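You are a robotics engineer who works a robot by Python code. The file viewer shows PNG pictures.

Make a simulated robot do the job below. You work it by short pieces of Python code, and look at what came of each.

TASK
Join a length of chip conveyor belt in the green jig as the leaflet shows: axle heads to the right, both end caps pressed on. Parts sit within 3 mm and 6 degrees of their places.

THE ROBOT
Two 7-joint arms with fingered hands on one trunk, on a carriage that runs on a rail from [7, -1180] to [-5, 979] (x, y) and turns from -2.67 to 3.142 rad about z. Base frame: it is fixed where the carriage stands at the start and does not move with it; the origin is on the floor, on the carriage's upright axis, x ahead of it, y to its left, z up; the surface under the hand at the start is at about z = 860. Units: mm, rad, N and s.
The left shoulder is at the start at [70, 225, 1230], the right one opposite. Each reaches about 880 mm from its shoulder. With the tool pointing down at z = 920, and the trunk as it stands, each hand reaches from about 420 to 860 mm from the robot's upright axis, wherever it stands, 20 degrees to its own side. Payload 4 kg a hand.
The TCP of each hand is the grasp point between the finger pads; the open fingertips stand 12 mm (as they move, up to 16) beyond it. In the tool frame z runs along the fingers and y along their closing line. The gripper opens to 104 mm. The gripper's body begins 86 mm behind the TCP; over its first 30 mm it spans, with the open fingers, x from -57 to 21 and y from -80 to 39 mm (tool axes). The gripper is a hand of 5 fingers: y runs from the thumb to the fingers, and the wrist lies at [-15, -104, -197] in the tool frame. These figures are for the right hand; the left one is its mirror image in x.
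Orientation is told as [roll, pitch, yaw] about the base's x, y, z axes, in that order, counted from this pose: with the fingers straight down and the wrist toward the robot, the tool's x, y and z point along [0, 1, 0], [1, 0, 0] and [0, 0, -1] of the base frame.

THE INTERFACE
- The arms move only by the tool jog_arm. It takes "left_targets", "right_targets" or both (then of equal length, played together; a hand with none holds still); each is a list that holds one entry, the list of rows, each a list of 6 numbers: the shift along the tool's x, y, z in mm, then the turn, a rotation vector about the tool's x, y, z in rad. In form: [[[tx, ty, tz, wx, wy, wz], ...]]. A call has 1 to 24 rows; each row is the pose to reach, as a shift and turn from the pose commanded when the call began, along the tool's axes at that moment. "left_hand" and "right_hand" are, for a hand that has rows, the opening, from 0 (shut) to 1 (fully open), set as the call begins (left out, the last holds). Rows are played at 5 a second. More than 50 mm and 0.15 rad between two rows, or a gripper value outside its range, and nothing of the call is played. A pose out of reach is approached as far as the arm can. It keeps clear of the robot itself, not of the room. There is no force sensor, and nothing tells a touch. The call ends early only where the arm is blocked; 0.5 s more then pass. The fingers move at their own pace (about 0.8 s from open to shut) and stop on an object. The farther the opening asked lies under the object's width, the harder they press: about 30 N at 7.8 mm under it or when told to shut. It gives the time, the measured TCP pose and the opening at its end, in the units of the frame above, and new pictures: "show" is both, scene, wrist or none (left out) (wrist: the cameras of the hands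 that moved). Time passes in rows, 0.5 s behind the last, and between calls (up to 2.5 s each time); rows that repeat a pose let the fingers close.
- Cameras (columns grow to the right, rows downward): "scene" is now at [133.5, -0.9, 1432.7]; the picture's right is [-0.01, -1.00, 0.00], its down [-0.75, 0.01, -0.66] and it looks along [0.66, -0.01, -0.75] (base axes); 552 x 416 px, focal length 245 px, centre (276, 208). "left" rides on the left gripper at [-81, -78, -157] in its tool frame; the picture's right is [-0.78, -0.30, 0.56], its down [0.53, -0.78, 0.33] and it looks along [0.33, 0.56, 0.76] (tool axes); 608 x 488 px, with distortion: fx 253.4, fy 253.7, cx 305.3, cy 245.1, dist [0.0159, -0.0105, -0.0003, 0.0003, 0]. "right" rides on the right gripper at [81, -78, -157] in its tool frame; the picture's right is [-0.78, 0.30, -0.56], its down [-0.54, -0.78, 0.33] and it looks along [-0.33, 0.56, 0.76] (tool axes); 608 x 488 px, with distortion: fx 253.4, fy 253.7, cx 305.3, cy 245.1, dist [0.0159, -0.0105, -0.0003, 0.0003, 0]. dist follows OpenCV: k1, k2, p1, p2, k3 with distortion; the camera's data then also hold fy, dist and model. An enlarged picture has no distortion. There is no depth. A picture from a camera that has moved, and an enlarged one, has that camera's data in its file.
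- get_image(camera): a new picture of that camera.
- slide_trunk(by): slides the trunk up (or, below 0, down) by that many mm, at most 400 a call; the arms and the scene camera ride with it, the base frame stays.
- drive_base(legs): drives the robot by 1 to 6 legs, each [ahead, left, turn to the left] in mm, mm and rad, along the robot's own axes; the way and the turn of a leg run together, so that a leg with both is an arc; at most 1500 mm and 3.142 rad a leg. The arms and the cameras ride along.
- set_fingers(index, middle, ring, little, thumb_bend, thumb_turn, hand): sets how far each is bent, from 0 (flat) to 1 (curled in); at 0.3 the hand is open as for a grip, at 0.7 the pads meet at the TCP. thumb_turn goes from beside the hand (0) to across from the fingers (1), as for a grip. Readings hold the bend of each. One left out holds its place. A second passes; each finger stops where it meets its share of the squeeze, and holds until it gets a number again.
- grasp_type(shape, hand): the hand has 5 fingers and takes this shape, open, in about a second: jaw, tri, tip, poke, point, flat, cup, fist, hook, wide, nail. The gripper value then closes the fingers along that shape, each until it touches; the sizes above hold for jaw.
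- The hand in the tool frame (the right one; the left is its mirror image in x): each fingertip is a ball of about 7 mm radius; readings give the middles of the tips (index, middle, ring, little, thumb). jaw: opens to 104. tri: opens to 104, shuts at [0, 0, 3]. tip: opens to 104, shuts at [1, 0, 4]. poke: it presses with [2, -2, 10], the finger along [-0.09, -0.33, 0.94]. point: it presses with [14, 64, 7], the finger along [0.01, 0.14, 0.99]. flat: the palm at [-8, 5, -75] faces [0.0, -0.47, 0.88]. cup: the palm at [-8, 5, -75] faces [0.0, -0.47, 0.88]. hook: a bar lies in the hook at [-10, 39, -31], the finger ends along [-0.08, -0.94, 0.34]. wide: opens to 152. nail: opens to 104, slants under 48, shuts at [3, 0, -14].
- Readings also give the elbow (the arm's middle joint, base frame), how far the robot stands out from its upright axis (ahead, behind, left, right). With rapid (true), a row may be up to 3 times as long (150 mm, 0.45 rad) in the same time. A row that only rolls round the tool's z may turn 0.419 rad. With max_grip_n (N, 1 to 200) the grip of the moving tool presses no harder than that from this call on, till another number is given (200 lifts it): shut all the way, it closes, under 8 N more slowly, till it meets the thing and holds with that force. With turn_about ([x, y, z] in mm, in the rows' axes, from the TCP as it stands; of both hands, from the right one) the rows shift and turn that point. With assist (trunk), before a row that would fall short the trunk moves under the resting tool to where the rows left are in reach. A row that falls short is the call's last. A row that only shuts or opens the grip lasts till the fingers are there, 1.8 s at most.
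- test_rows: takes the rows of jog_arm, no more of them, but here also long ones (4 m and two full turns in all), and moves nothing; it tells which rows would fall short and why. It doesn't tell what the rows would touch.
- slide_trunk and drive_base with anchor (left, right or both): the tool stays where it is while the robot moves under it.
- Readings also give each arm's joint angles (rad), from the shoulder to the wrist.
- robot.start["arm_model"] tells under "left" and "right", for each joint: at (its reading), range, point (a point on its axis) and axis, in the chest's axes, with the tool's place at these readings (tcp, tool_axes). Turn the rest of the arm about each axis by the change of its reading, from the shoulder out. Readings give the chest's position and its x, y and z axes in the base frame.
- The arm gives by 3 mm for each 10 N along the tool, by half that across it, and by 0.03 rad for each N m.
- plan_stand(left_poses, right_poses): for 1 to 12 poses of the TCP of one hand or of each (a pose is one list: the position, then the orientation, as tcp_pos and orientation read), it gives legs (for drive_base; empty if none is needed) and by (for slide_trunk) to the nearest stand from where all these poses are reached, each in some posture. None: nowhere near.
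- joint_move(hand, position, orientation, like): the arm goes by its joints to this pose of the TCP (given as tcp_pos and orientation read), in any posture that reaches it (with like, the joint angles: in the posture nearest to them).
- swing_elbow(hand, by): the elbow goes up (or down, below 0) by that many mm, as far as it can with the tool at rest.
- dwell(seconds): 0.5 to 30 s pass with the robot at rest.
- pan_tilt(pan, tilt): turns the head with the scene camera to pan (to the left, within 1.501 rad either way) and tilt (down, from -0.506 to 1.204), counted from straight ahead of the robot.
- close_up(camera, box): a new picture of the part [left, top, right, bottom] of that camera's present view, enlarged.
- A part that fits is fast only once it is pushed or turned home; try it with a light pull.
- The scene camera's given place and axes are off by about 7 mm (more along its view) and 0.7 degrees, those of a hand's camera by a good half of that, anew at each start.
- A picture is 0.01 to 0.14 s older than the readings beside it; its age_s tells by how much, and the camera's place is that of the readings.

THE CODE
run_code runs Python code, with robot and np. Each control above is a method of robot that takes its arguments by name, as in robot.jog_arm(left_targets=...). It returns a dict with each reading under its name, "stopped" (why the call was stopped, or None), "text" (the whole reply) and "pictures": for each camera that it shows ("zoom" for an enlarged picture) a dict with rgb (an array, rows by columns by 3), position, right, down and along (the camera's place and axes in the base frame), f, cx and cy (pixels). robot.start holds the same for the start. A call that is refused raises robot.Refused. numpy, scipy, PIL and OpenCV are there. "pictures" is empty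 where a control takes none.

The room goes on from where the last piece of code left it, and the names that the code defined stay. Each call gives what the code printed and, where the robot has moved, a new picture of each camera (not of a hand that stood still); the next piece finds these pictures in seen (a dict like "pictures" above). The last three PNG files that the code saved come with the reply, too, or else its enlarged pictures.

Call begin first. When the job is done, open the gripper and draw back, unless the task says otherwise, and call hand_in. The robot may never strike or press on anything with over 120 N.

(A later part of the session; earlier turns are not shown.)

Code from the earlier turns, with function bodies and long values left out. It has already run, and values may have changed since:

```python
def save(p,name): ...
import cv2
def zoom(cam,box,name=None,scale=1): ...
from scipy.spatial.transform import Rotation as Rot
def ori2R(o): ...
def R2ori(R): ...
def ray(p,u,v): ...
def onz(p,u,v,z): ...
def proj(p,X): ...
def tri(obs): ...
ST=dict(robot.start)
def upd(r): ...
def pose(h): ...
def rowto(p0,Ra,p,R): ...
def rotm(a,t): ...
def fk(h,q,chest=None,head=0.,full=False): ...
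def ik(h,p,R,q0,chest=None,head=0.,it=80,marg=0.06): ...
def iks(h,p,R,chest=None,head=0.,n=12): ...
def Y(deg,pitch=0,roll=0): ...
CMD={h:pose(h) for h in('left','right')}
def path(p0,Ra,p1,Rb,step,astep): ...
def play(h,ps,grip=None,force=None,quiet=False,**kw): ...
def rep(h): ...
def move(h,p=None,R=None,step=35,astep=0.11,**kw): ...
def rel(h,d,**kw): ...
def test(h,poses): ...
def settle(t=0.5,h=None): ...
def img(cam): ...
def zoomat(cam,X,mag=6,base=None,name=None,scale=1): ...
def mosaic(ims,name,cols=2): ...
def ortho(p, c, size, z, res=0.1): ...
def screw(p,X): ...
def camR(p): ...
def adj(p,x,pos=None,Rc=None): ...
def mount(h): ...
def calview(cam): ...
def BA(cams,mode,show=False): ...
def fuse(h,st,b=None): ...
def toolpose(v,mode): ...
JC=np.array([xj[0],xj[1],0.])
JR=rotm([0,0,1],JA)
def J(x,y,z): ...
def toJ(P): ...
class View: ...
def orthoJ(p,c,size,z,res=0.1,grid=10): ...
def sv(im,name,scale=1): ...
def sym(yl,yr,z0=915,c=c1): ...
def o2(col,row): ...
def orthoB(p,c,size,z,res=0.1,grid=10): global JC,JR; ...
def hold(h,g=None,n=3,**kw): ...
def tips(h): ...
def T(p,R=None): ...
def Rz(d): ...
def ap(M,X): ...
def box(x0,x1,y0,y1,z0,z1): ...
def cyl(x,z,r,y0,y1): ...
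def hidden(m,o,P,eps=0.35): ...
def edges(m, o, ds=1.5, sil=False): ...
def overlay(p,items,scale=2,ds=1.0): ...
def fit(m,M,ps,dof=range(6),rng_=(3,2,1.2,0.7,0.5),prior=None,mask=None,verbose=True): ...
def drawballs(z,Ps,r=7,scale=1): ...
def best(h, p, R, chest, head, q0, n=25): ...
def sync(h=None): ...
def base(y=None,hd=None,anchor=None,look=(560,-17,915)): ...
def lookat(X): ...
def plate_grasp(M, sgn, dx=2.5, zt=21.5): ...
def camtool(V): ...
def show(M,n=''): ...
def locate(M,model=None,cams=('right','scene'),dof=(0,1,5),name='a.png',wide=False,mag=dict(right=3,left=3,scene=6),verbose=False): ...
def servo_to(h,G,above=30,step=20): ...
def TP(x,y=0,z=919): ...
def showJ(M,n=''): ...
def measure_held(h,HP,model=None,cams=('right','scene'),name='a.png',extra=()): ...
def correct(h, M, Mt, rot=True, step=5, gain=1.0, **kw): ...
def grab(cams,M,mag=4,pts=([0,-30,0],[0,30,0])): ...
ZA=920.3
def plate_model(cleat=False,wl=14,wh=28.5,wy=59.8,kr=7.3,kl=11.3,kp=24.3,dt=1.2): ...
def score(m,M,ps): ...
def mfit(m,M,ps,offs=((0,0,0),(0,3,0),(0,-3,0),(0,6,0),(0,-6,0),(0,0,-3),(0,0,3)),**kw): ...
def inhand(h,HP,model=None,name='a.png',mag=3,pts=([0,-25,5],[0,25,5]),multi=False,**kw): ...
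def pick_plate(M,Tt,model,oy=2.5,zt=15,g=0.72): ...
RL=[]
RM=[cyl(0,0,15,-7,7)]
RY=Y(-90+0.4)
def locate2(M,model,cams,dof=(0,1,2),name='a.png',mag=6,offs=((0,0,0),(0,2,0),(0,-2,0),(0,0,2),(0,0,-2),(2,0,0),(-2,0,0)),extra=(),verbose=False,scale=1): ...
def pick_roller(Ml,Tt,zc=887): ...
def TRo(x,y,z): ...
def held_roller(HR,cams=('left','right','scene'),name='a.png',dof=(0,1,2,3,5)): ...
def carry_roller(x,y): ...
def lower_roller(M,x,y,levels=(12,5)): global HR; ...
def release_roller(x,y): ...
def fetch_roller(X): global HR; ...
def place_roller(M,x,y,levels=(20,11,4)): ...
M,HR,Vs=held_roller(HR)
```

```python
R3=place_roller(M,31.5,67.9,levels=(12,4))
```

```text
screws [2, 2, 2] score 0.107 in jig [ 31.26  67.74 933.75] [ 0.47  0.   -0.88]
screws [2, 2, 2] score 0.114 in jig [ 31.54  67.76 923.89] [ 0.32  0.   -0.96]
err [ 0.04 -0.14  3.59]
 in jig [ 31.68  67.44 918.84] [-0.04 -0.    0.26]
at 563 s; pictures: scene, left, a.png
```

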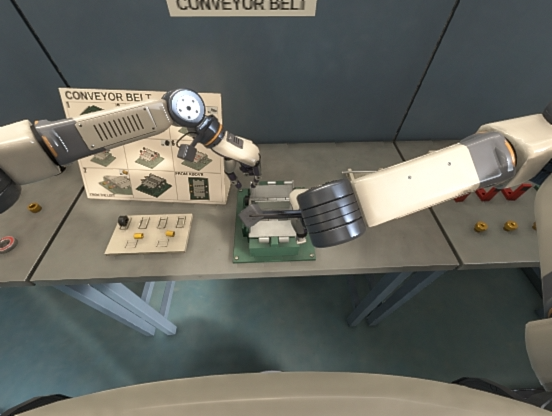

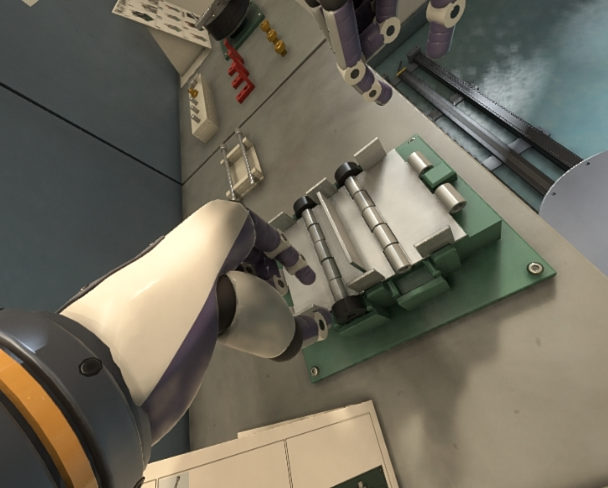

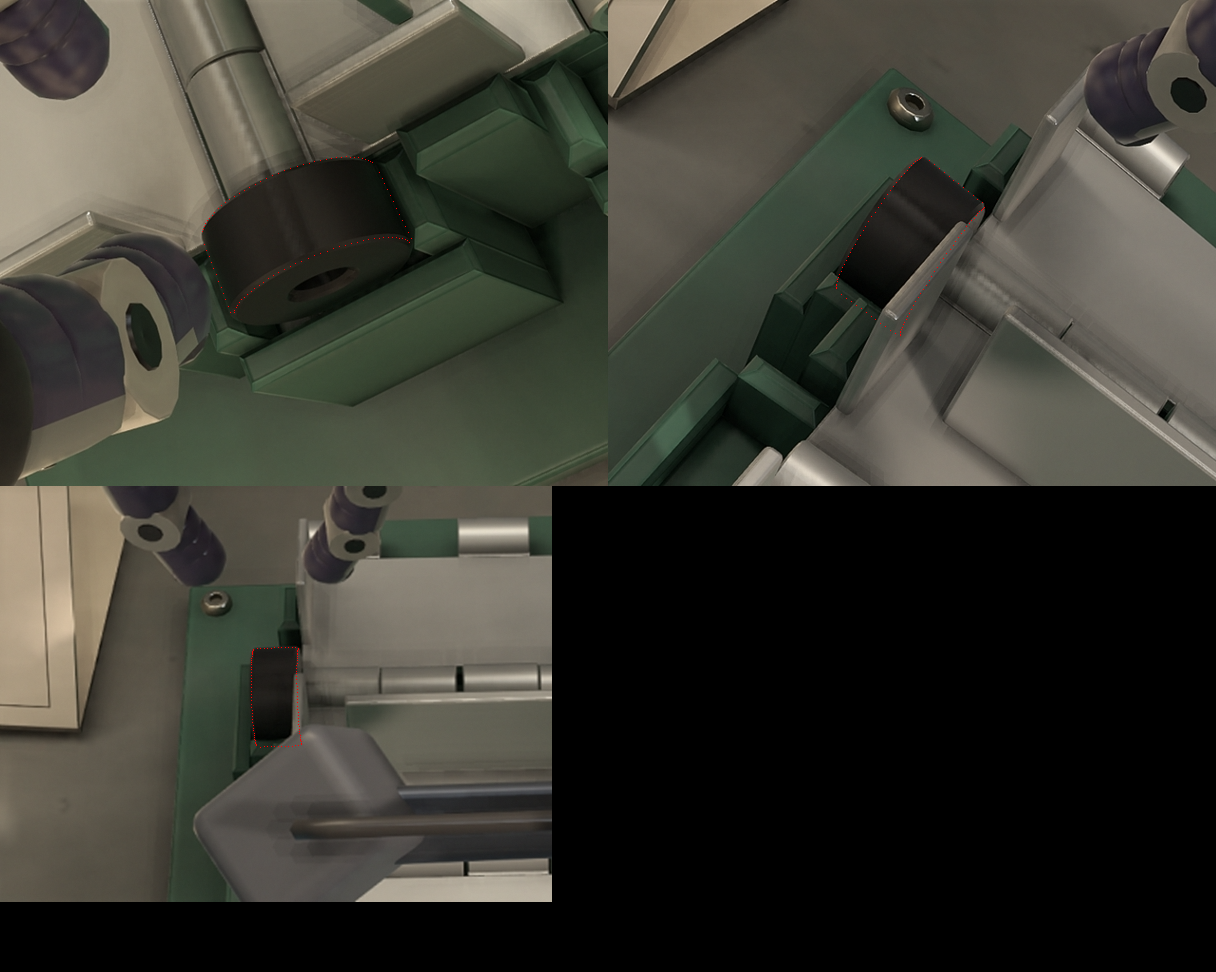

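```python
move('right',[410,-115,995],quiet=True)
fetch_roller(RL[0])
carry_roller(-31.5,68)
M,HR,Vs=held_roller(HR,name='c.png');show(HR)
e=toJ(M[:3,3])-[-31.5,68,ZA+25]
if np.abs(e).max()<3: R4=place_roller(M,-31.5,67.9)
```

```text
score 0.109 [526.72 387.97 887.2 ] [0.  0.  0.4]
[  1.11  -0.9  -29.94]
tip gap 11.2 bend [0.65, 1.0, 1.0, 1.0, 0.66, 1.0] [[-1.8, 12.6, 4.4], [8.9, -2.9, -58.5], [24.8, -5.2, -65.0], [36.8, -5.6, -69.8], [0.1, -12.3, 2.9]]
left t 573.7 p [525.9 386.9 901.9] ori [  0.17   0.06 -89.32] err [-0.44 -0.11  1.84] [ 0.06 -0.17  0.28] gap 11.2 elb [227.9, 521.5, 1166.1]
left t 575.1 p [526.1 388.4 914.8] ori [  0.17   0.06 -89.32] err [-0.24  1.39  0.74] [ 0.06 -0.17  0.28] gap 11.1 elb [227.0, 522.0, 1171.2]
tip gap 11.1 bend [0.65, 1.0, 1.0, 1.0, 0.66, 1.0] [[-1.8, 12.6, 4.4], [8.9, -2.9, -58.5], [24.8, -5.2, -65.0], [36.5, -4.7, -70.8], [0.1, -12.3, 2.9]]
in hand [ 1.02  0.32 15.2 ] [180.     0.     0.77]
screws [1, 2, 3] score 0.115 in jig [-33.07  66.78 945.96] [ 0.31  0.   -1.49]
 [ 0.43  0.05 15.67] [-179.71   -0.13    1.54]
screws [1, 2, 3] score 0.105 in jig [-30.59  66.98 940.38] [ 0.23  0.   -1.33]
screws [1, 2, 3] score 0.108 in jig [-31.33  68.13 930.73] [ 0.35  0.   -1.38]
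screws [1, 2, 3] score 0.105 in jig [-31.63  68.3  924.96] [ 0.01  0.   -0.26]
err [-0.13  0.4   4.66]
 in jig [-31.41  68.1  918.68] [-0.12 -0.01  0.8 ]
at 592 s; pictures: scene, right, left, b.png, c.png, a.png
```

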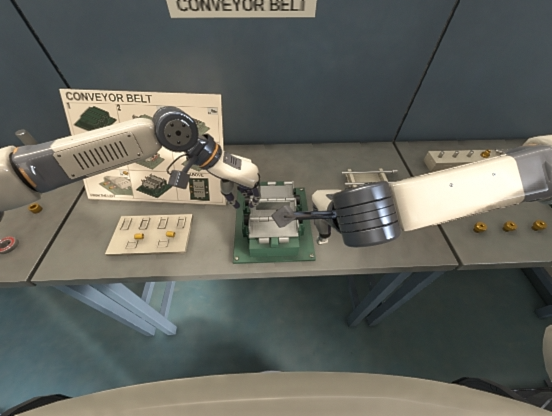

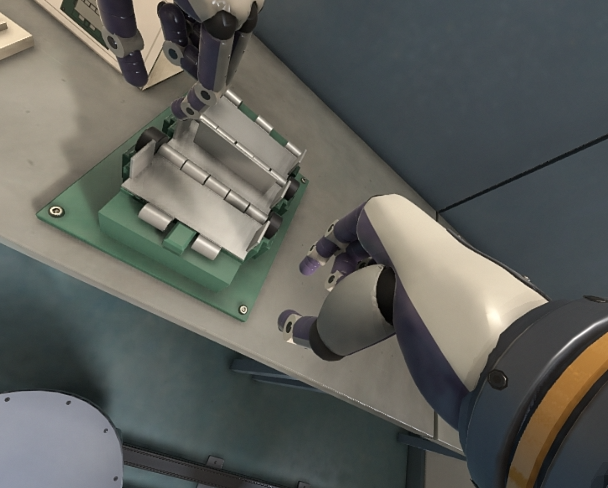

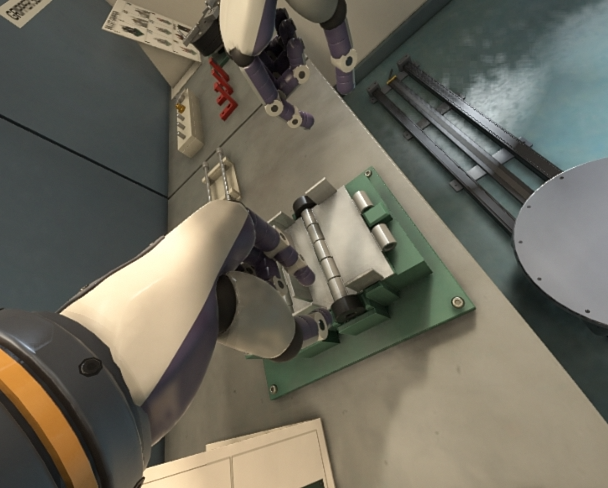

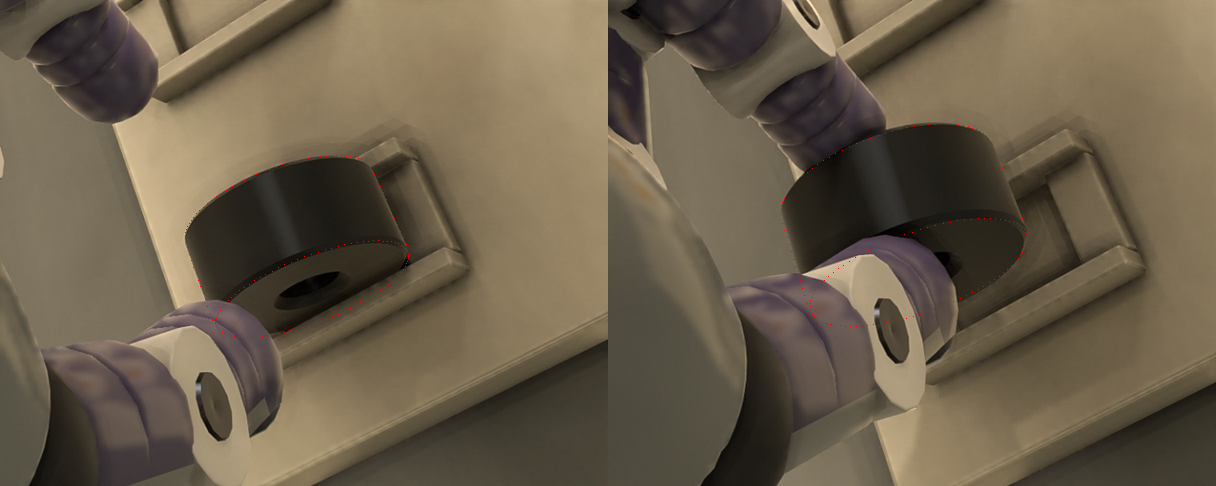

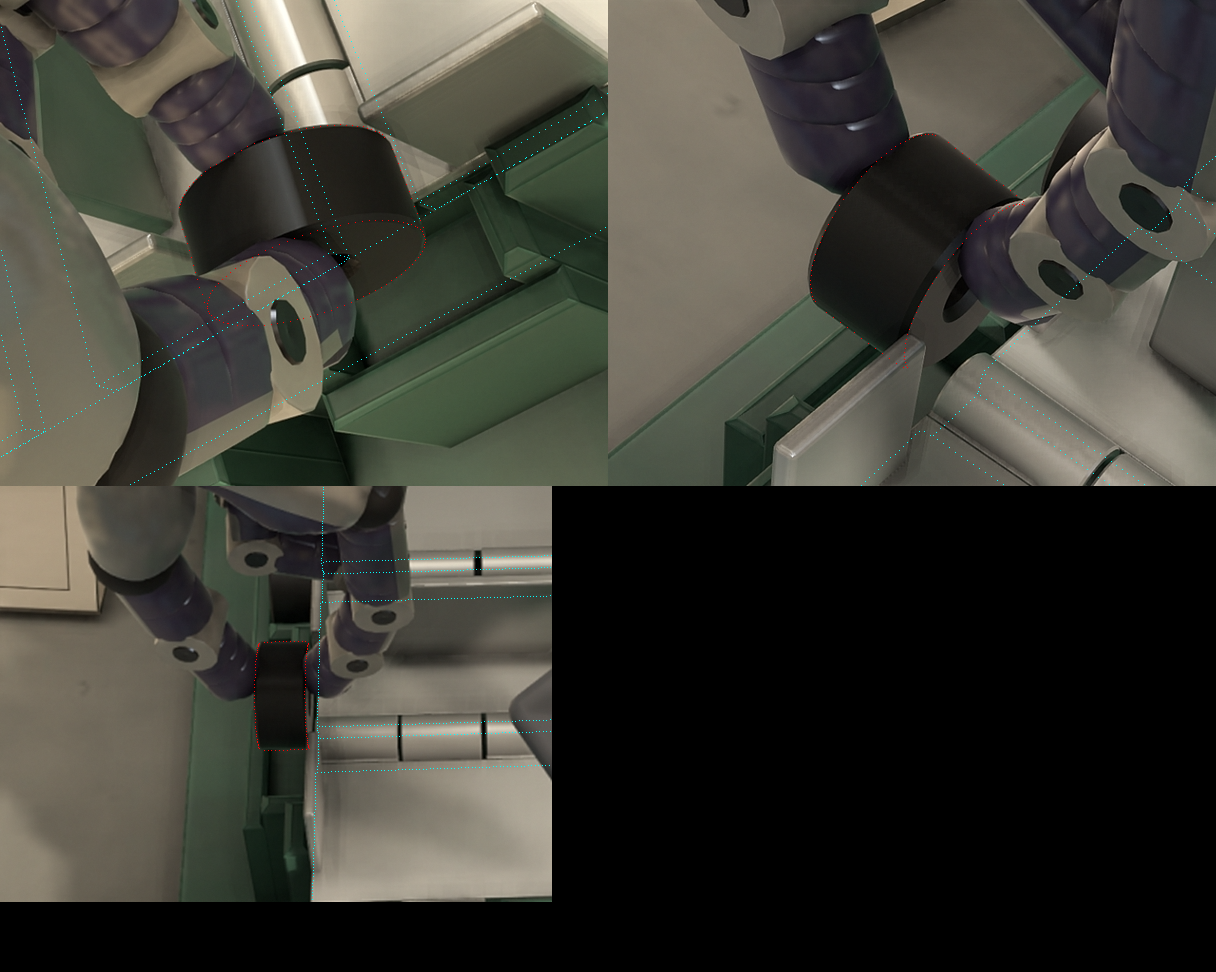

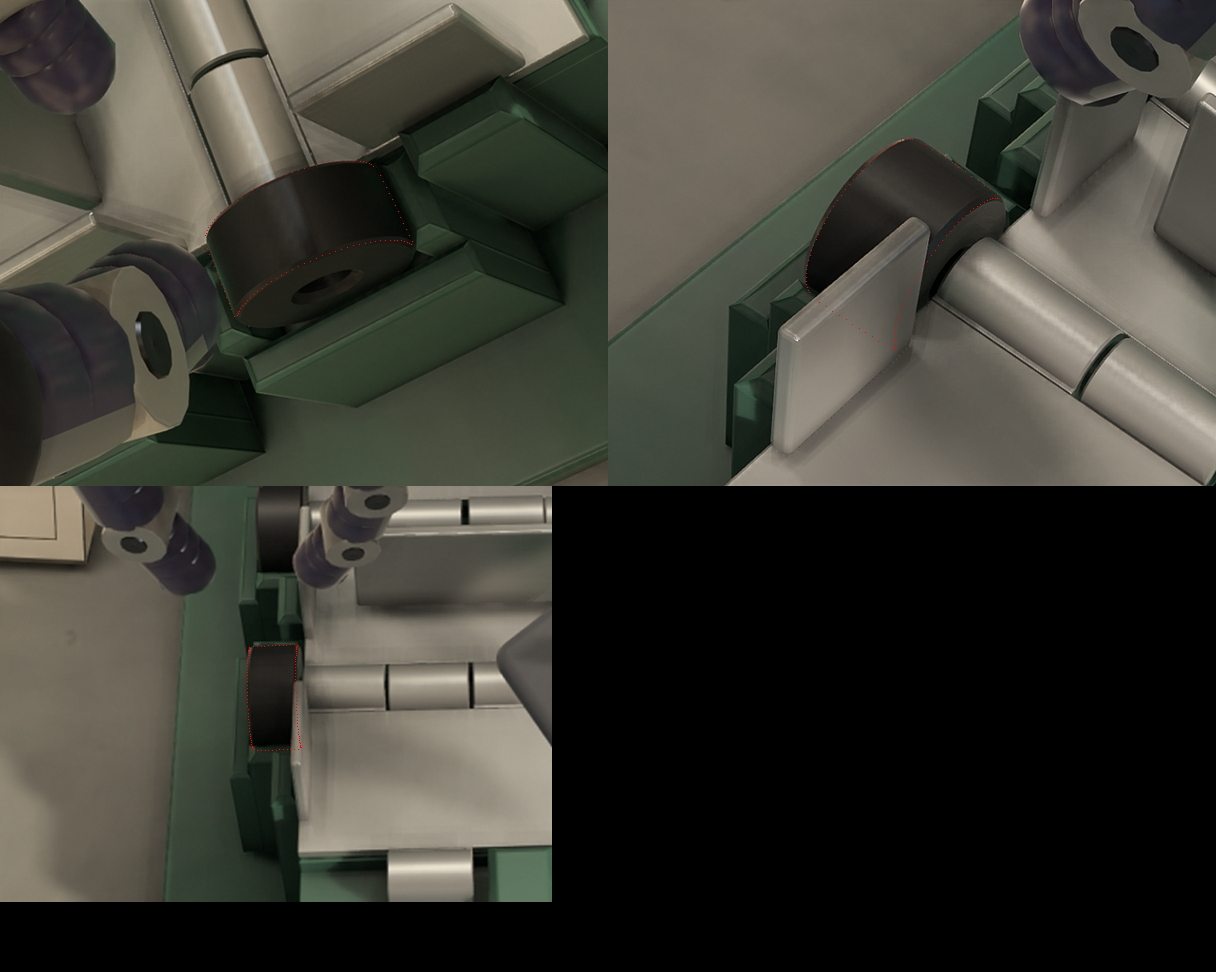

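```python
move('left',[496,60,1010],quiet=True);move('left',[450,230,1030],Y(-40),quiet=True)
move('right',[480,-250,1000],Y(20),quiet=True)
upd(robot.grasp_type(shape='tri',hand='right'))
def orthoY(p,x,y,z,size=44,res=0.08):
    n=int(size/res);xs=x+(np.arange(n)-n/2)*res;zs=z+(n/2-np.arange(n))*res
    Z,X=np.meshgrid(zs,xs,indexing='ij');P=np.stack([X.ravel(),np.full(X.size,y),Z.ravel()],1)@JR.T+JC
    uv=proj(p,P).astype('float32');im=cv2.remap(np.asarray(p['rgb']).astype('uint8'),uv[:,0].reshape(n,n),uv[:,1].reshape(n,n),cv2.INTER_CUBIC)
    im=(255*np.clip(im/160.,0,1)**0.6).astype('uint8')
    for r_ in(5,15):
        for t in np.arange(0,6.28,0.6/r_): cv2.circle(im,(int(round(n/2+r_/res*np.cos(t))),int(round(n/2+r_/res*np.sin(t)))),1,(255,0,0),-1)
    cv2.drawMarker(im,(n//2,n//2),(255,255,0),0,25);return im
ims=[];BV=[]
for P_,R_ in [([590,-270,935],Y(60)),([570,-150,975],Y(60))]:
    move('right',[P_[0]-20,P_[1],990],R_,grip=0.3,quiet=True);move('right',P_,quiet=True);settle()
    V=View('right');print(toJ(V.pos))
    for x in(-31.5,31.5):
        z=V.zoom(J(x,-74.6,920),6);BV.append(z);ims.append(orthoY(z,x,-74.6,919.5))
mosaic(ims,'a.png')
```

```text
right screws [0] corr [ 0.37 -0.19  0.29  0.05  1.16  0.71] res [ 0.02 -0.01]
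[ -49.08 -279.97 1093.95]
right screws [0, 1] corr [-0.05 -0.67  0.67  2.08  0.2   0.11] res [ 0.04  0.   -0.04 -0.04]
[ -67.86 -159.39 1132.16]
at 604 s; pictures: scene, right, left, a.png
```

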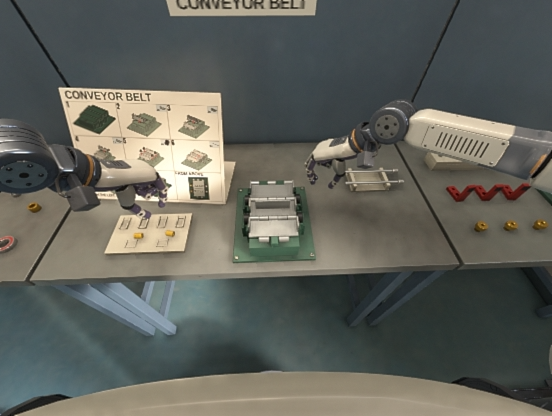

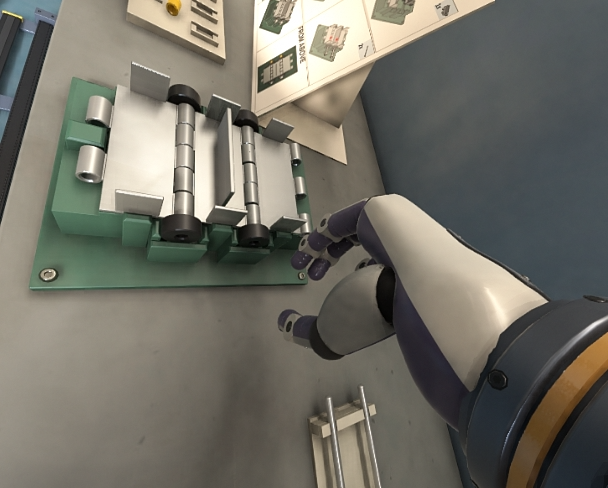

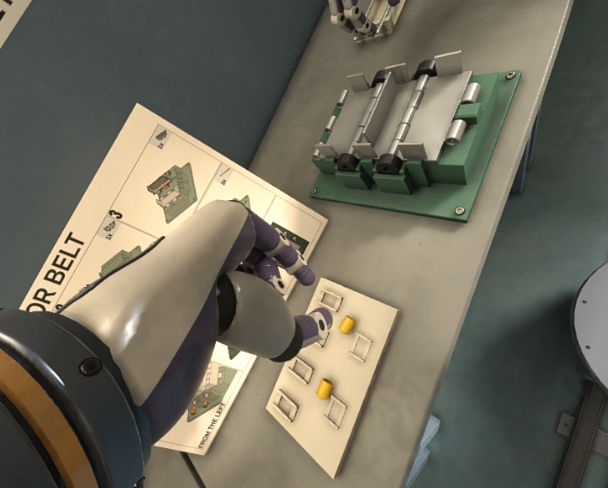

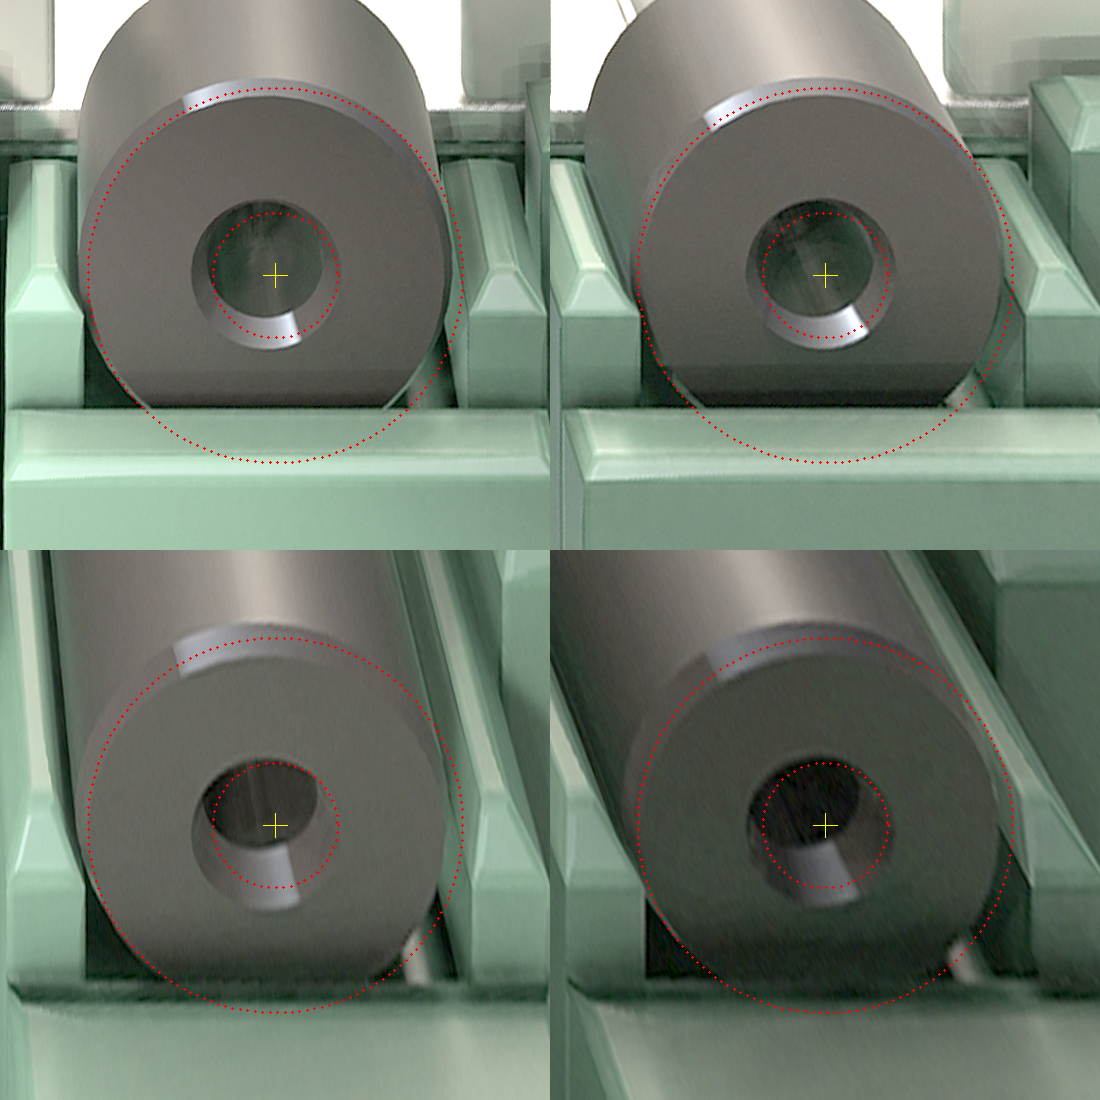

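```python
ZB=919.9
move('right',[560,-260,1000],Y(30),quiet=True)
move('right',[640,-400,980],Y(10),quiet=True);lookat((660,-300,890));settle()
VR=View('right');VS=View('scene')
c=[670,-340,890]
zr=VR.zoom(c,2.2);zs=VS.zoom(c,5)
sv(zr,'a.png',2);sv(zs,'b.png',2)
```

```text
right no screws
scene screws [0, 1, 2, 3] corr [0.12 0.35 0.38 1.42 0.18 0.17] res [-0.03 -0.01 -0.02  0.01  0.02 -0.05  0.03  0.05]
at 609 s; pictures: scene, right, a.png, b.png
```

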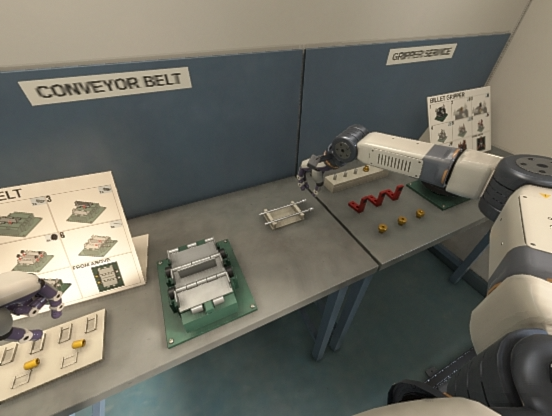

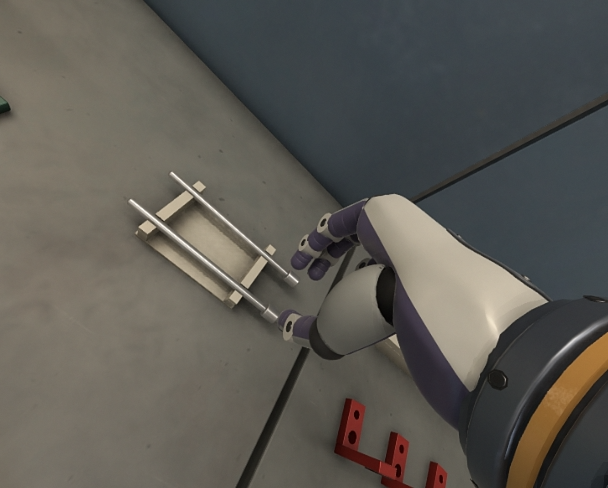

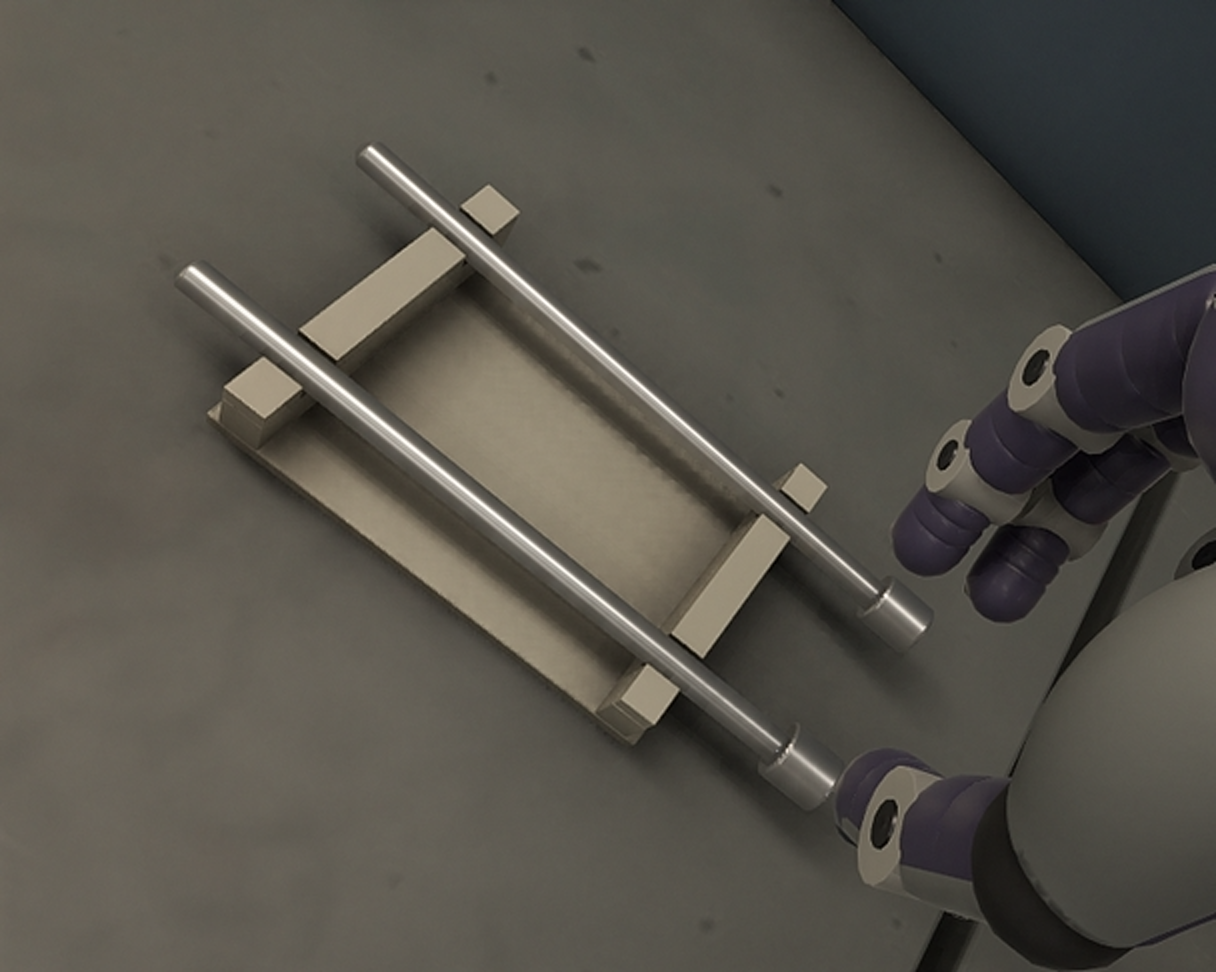

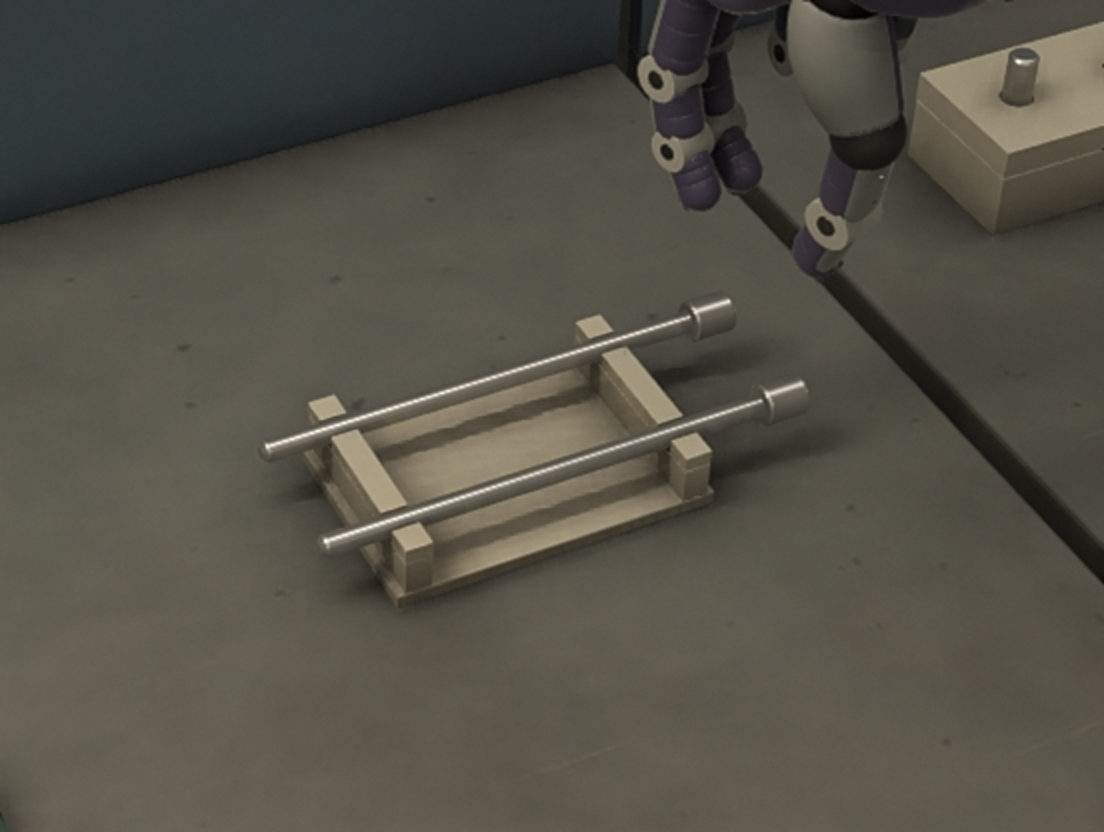

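```python
E=[]
for a,b in [((186,272),(324,545)),((779,752),(765,404)),((823,790),(805,395)),((364,152),(264,452)),((877,600),(693,320)),((920,631),(733,311))]:
    X,e=tri([(zr,a[0]/2,a[1]/2),(zs,b[0]/2,b[1]/2)]);print(X,e);E.append(X)
print('post',tri([(zr,264/2,385/2),(zs,413/2,538/2)]),tri([(zr,649/2,693/2),(zs,693/2,447/2)]))
# axle frame: origin under the head, y toward the tip
def axle_model(r=3.5,L=166,hr=7,hl=16): return [cyl(0,0,r,0,L),cyl(0,0,hr,-hl,0)]
def axT(a,b):
    y=(b-a)/np.linalg.norm(b-a);return T(a,Rot.from_rotvec(np.cross([0,1,0],y)).as_matrix())
zz=[VR.zoom(E[0]+[0,-20,0],5),VR.zoom(E[1],5),zs]
X1=axT(E[1],E[0]);print(np.linalg.norm(E[0]-E[1]),np.linalg.norm(E[3]-E[4]))
for r_ in(3,3.25,3.5,3.75,4):
    m=axle_model(r_);M=fit(m,X1,zz,dof=(0,1,2,3,5),verbose=False);print(r_,score(m,M,zz),M[:3,3])
AX=axle_model();X1=fit(AX,X1,zz,dof=(0,1,2,3,5))
mosaic([overlay(z,[(AX,X1)],1) for z in zz],'a.png')
```

```text
[ 648.54 -247.36  885.05] [0.84, 0.84]
[ 647.88 -411.74  887.23] [0.53, 0.53]
[ 647.76 -427.31  885.86] [0.05, 0.05]
[ 698.98 -246.6   883.84] [0.91, 0.91]
[ 697.82 -411.84  886.97] [0.84, 0.84]
[ 700.72 -429.06  883.52] [0.33, 0.33]
post (array([ 639.71, -274.6 ,  885.51]), [0.35, 0.35]) (array([ 639.25, -378.19,  887.  ]), [0.24, 0.24])
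164.39059840778103 165.27131311074695
3 0.07344752034043849 [ 650.55 -411.62  884.2 ]
3.25 0.06802172265871806 [ 649.58 -411.4   885.08]
3.5 0.06440231809942173 [ 649.1  -411.35  885.32]
3.75 0.06410106565578196 [ 649.68 -411.66  884.29]
4 0.0642820805850989 [ 649.42 -411.78  884.11]
fit [ 649.1  -411.35  885.32] [-1.73 -0.01 -1.21] med 0.071 n 661
at 609 s; pictures: a.png
```

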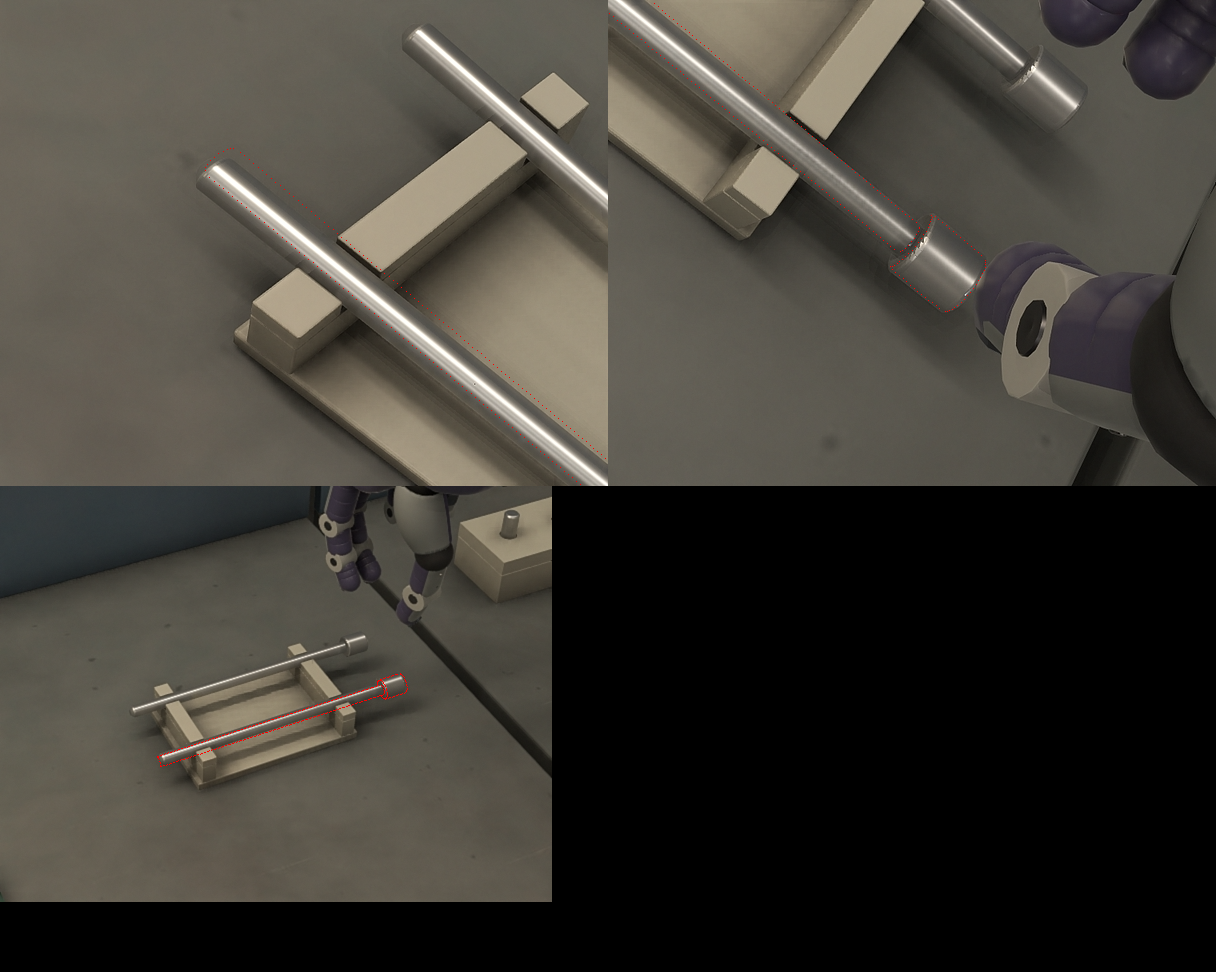

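```python
AX=axle_model(3.5,165,7,16)
def strip(p,M,s0=-22,s1=172,w=12,res=0.16):
    # picture along the axle, across it as seen from the camera; returns image and the across direction
    a=M[:3,3];d=M[:3,1];v=a-p['position'];n=np.cross(d,v);n/=np.linalg.norm(n)
    ss=np.arange(s0,s1,res);ts=np.arange(-w,w+1e-6,res);Tt_,S=np.meshgrid(ts,ss,indexing='ij')
    P=a+S.ravel()[:,None]*d+Tt_.ravel()[:,None]*n;uv=proj(p,P).astype('float32');H,W=p['rgb'].shape[:2]
    im=cv2.remap(np.asarray(p['rgb']).astype('uint8'),uv[:,0].reshape(S.shape),uv[:,1].reshape(S.shape),cv2.INTER_CUBIC)
    ok=((uv[:,0]>1)&(uv[:,0]<W-2)&(uv[:,1]>1)&(uv[:,1]<H-2)).reshape(S.shape)
    return im,ok,n,ss,ts
def strips(ps,M,**kw):
    im=None
    for p in ps:
        i,ok,n,ss,ts=strip(p,M,**kw)
        if im is None: im=np.zeros_like(i)
        im[ok]=i[ok]
    return im,n,ss,ts
def drawstrip(im,ss,ts,r=3.5):
    o=(255*np.clip(im/220.,0,1)**0.75).astype('uint8');res=ss[1]-ss[0];c=lambda s,t:(int(round((s-ss[0])/res)),int(round((t-ts[0])/res)))
    for s in np.arange(-16,165.1,2.5):
        for sg in(-1,1): cv2.circle(o,c(s,sg*(r if s>0 else 7)),1,(255,0,0),-1)
    for s in(-16,0,165): cv2.line(o,c(s,-11),c(s,-8),(255,255,0),1);cv2.line(o,c(s,11),c(s,8),(255,255,0),1)
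    return o
def axviews(Vs,M):
    return {c:([V.zoom(ap(M,[0,75,0]),6)] if c=='scene' else [V.zoom(ap(M,[0,s,0]),4) for s in(5,50,95,135,160)]) for c,V in Vs.items()}
def showstrips(Z,M,name='a.png'):
    out=[]
    for c,ps in Z.items():
        im,n,ss,ts=strips(ps,M);o=drawstrip(im,ss,ts);cv2.putText(o,c+' down=%s'%np.round(n,2),(200,14),0,0.45,(255,255,0),1);out.append(o)
    mosaic(out,name,1)
X1=T([648.3,-411.7,885.3],Rz(0.0))
base(-60,10,anchor='right',look=(600,-250,890))
move('right',[648,-350,925],Y(0),grip=0.24,step=15);settle();tips('right')
Vs={c:View(c) for c in('right','scene')};Z=axviews(Vs,X1);showstrips(Z,X1)
```

```text
base None [3.3, -60.8, 0.179] []
right t 616.4 p [ 648.7 -350.2  924.8] ori [0.11 0.   0.06] err [ 0.7 -0.2 -0.2] [0.11 0.   0.06] gap 25.1 elb [295.7, -556.7, 1194.3]
tri gap 25.1 bend [0.6, 0.61, 0.95, 0.96, 0.6, 1.0] [[8.9, 19.7, 4.1], [-8.6, 20.3, 4.7], [-24.4, -6.7, -55.4], [-36.2, -8.0, -62.0], [0.0, -21.0, 2.7]]
right no screws
scene screws [0, 1, 2, 3] corr [ 0.47  0.39  0.21  1.2  -0.17  0.2 ] res [ 0.02 -0.02 -0.09  0.04  0.07 -0.09 -0.    0.07]
at 617 s; pictures: scene, right, left, a.png
```

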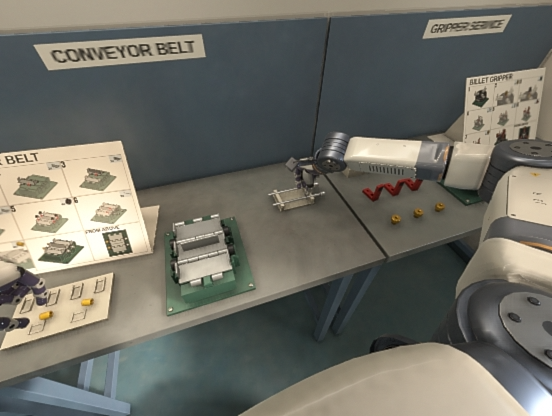

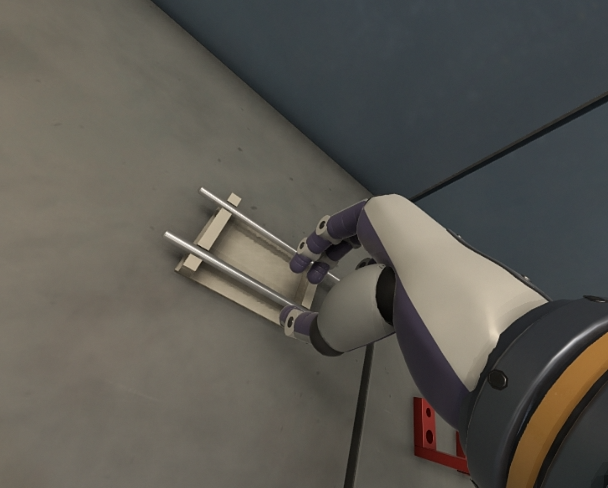

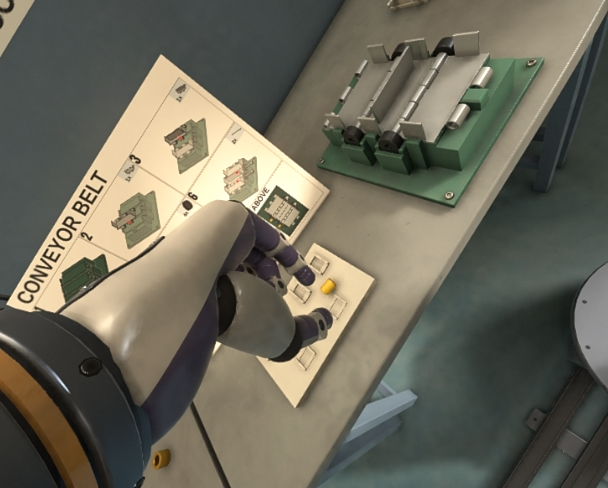

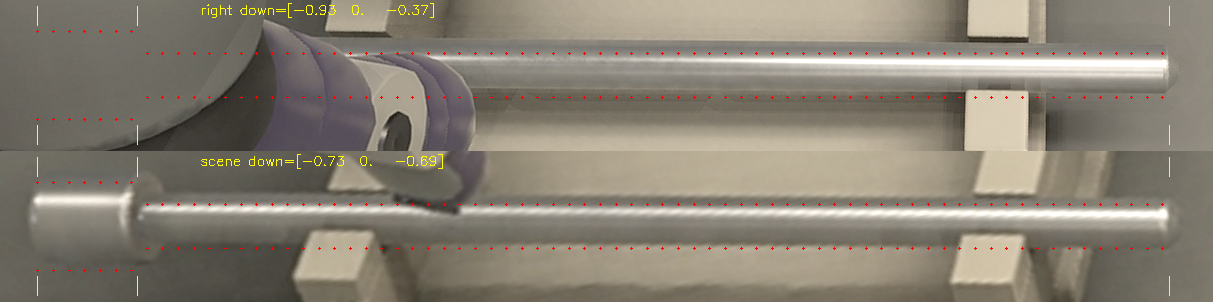

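```python
def drawstrip(im,ss,ts,r=3.9):
    o=(255*np.clip(im/220.,0,1)**0.75).astype('uint8');res=ss[1]-ss[0];c=lambda s,t:(int(round((s-ss[0])/res)),int(round((t-ts[0])/res)))
    for s in np.arange(-16,165.1,2.5):
        for sg in(-1,1): cv2.circle(o,c(s,sg*(r if s>0 else 7)),1,(255,0,0),-1)
    for s in(-16,0,165): cv2.line(o,c(s,-11),c(s,-8),(255,255,0),1);cv2.line(o,c(s,11),c(s,8),(255,255,0),1)
    return o
Tt=camtool(Vs['right']);X1=T([649.6,-411.7,885.3],Rz(0.0))
tgt=np.array([649.9,-350.5,888.6]);d=tgt-Tt[:3,3];print(d)
rel('right',d*[1,1,0],quiet=True);rel('right',d*[0,0,1],step=6,quiet=True)
hold('right',0.0,8,force=12);tips('right');rep('right')
HX=np.linalg.inv(T(tgt,Tt[:3,:3]))@X1
rel('right',[0,0,12],step=3);settle(1.5);tips('right')
Vs={c:View(c,verbose=False) for c in('right','scene')};Tt=camtool(Vs['right']);M=Tt@HX;Z=axviews(Vs,M);showstrips(Z,M)
sv(Vs['right'].zoom(Tt[:3,3],4),'b.png')
```

```text
[  1.63  -0.79 -36.2 ]
tri gap 3.7 bend [0.68, 0.69, 1.0, 1.0, 0.68, 1.0] [[10.1, 8.0, 4.2], [-8.8, 8.1, 4.0], [-24.7, -4.7, -64.7], [-37.6, -6.8, -70.0], [-0.5, -9.1, 2.0]]
right t 621.9 p [ 649.8 -350.3  890.3] ori [0.11 0.   0.06] err [0.17 0.49 1.5 ] [0.11 0.   0.06] gap 3.7 elb [299.9, -547.6, 1182.8]
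right t 623.2 p [ 650.  -349.9  900.6] ori [0.11 0.   0.17] err [ 0.37  0.89 -0.2 ] [0.11 0.   0.17] gap 0.0 elb [296.8, -551.6, 1186.2]
tri gap 0.0 bend [0.71, 0.71, 1.0, 1.0, 0.72, 1.0] [[8.8, 2.8, 4.3], [-9.9, 2.9, 2.9], [-24.6, -4.4, -65.5], [-37.8, -6.8, -69.6], [-0.1, -2.8, 1.9]]
at 625 s; pictures: scene, right, a.png, b.png
```

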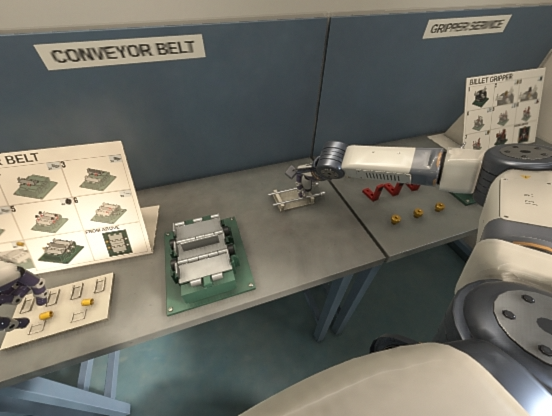

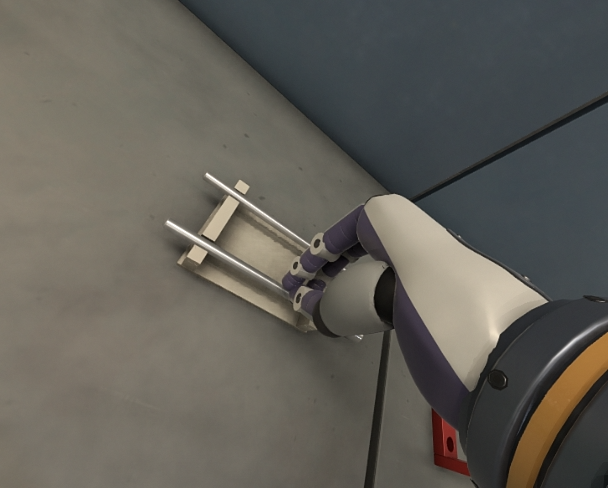

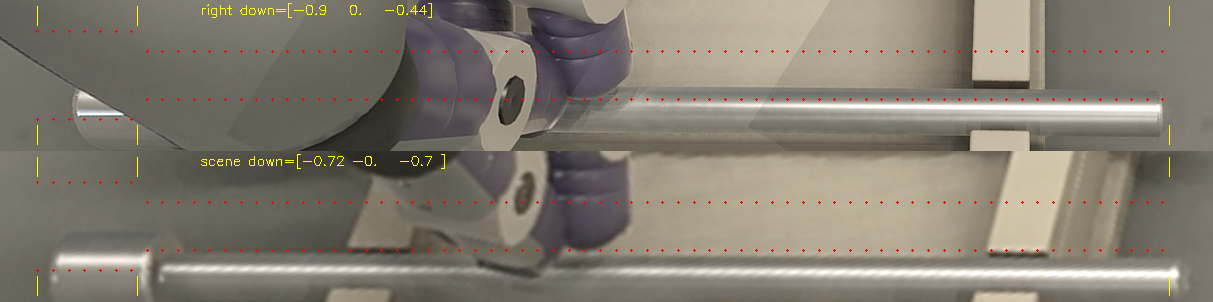

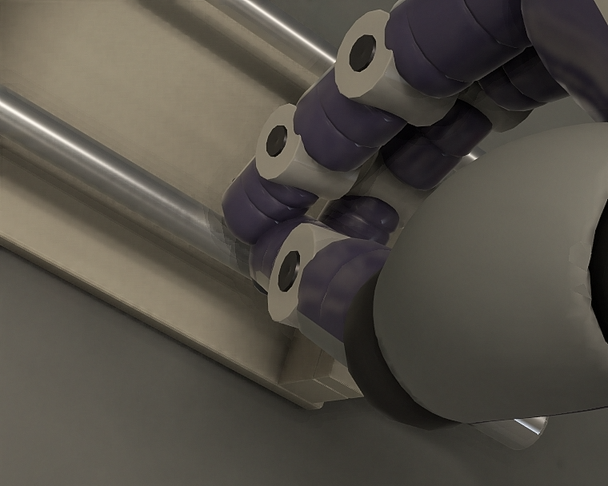

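```python
hold('right',0.22,4);tips('right')
rel('right',[0,0,-16.5],step=4);tgt2=tgt+[0,0,-4.5]
hold('right',0.0,8,force=12);tips('right');rep('right')
HX=np.linalg.inv(T(tgt2,Tt[:3,:3]))@X1
rel('right',[0,0,10],step=2);settle(1.5);tips('right')
Vs={c:View(c,verbose=False) for c in('right','scene')};Tt=camtool(Vs['right']);M=Tt@HX;Z=axviews(Vs,M);showstrips(Z,M)
sv(Vs['right'].zoom(Tt[:3,3],4),'b.png')
```

```text
tri gap 22.4 bend [0.61, 0.61, 0.95, 0.96, 0.62, 1.0] [[9.1, 18.6, 4.0], [-9.0, 18.6, 4.1], [-25.0, -6.8, -55.2], [-36.2, -8.0, -62.3], [-0.1, -20.0, 3.4]]
right t 627.6 p [ 649.3 -351.2  884.8] ori [0.11 0.   0.17] err [-0.33 -0.41  0.5 ] [0.11 0.   0.17] gap 22.4 elb [303.5, -546.1, 1182.7]
tri gap 0.2 bend [0.7, 0.71, 1.0, 1.0, 0.73, 1.0] [[8.5, 6.4, 3.8], [-8.1, 3.8, 2.9], [-24.7, -4.6, -64.7], [-36.1, -5.9, -71.1], [0.8, -2.3, 0.8]]
right t 630.3 p [ 649.5 -351.3  884.7] ori [0.11 0.   0.06] err [-0.13 -0.51  0.4 ] [0.11 0.   0.06] gap 0.2 elb [302.3, -546.3, 1183.6]
right t 631.7 p [ 649.2 -349.8  894.7] ori [0.23 0.   0.17] err [-0.43  0.99  0.4 ] [0.23 0.   0.17] gap 0.2 elb [302.9, -550.1, 1186.2]
tri gap 0.2 bend [0.7, 0.71, 1.0, 1.0, 0.73, 1.0] [[8.5, 6.4, 3.8], [-8.1, 3.8, 2.9], [-24.8, -3.9, -65.4], [-37.4, -4.6, -69.9], [0.8, -2.3, 0.8]]
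at 633 s; pictures: scene, right, a.png, b.png
```

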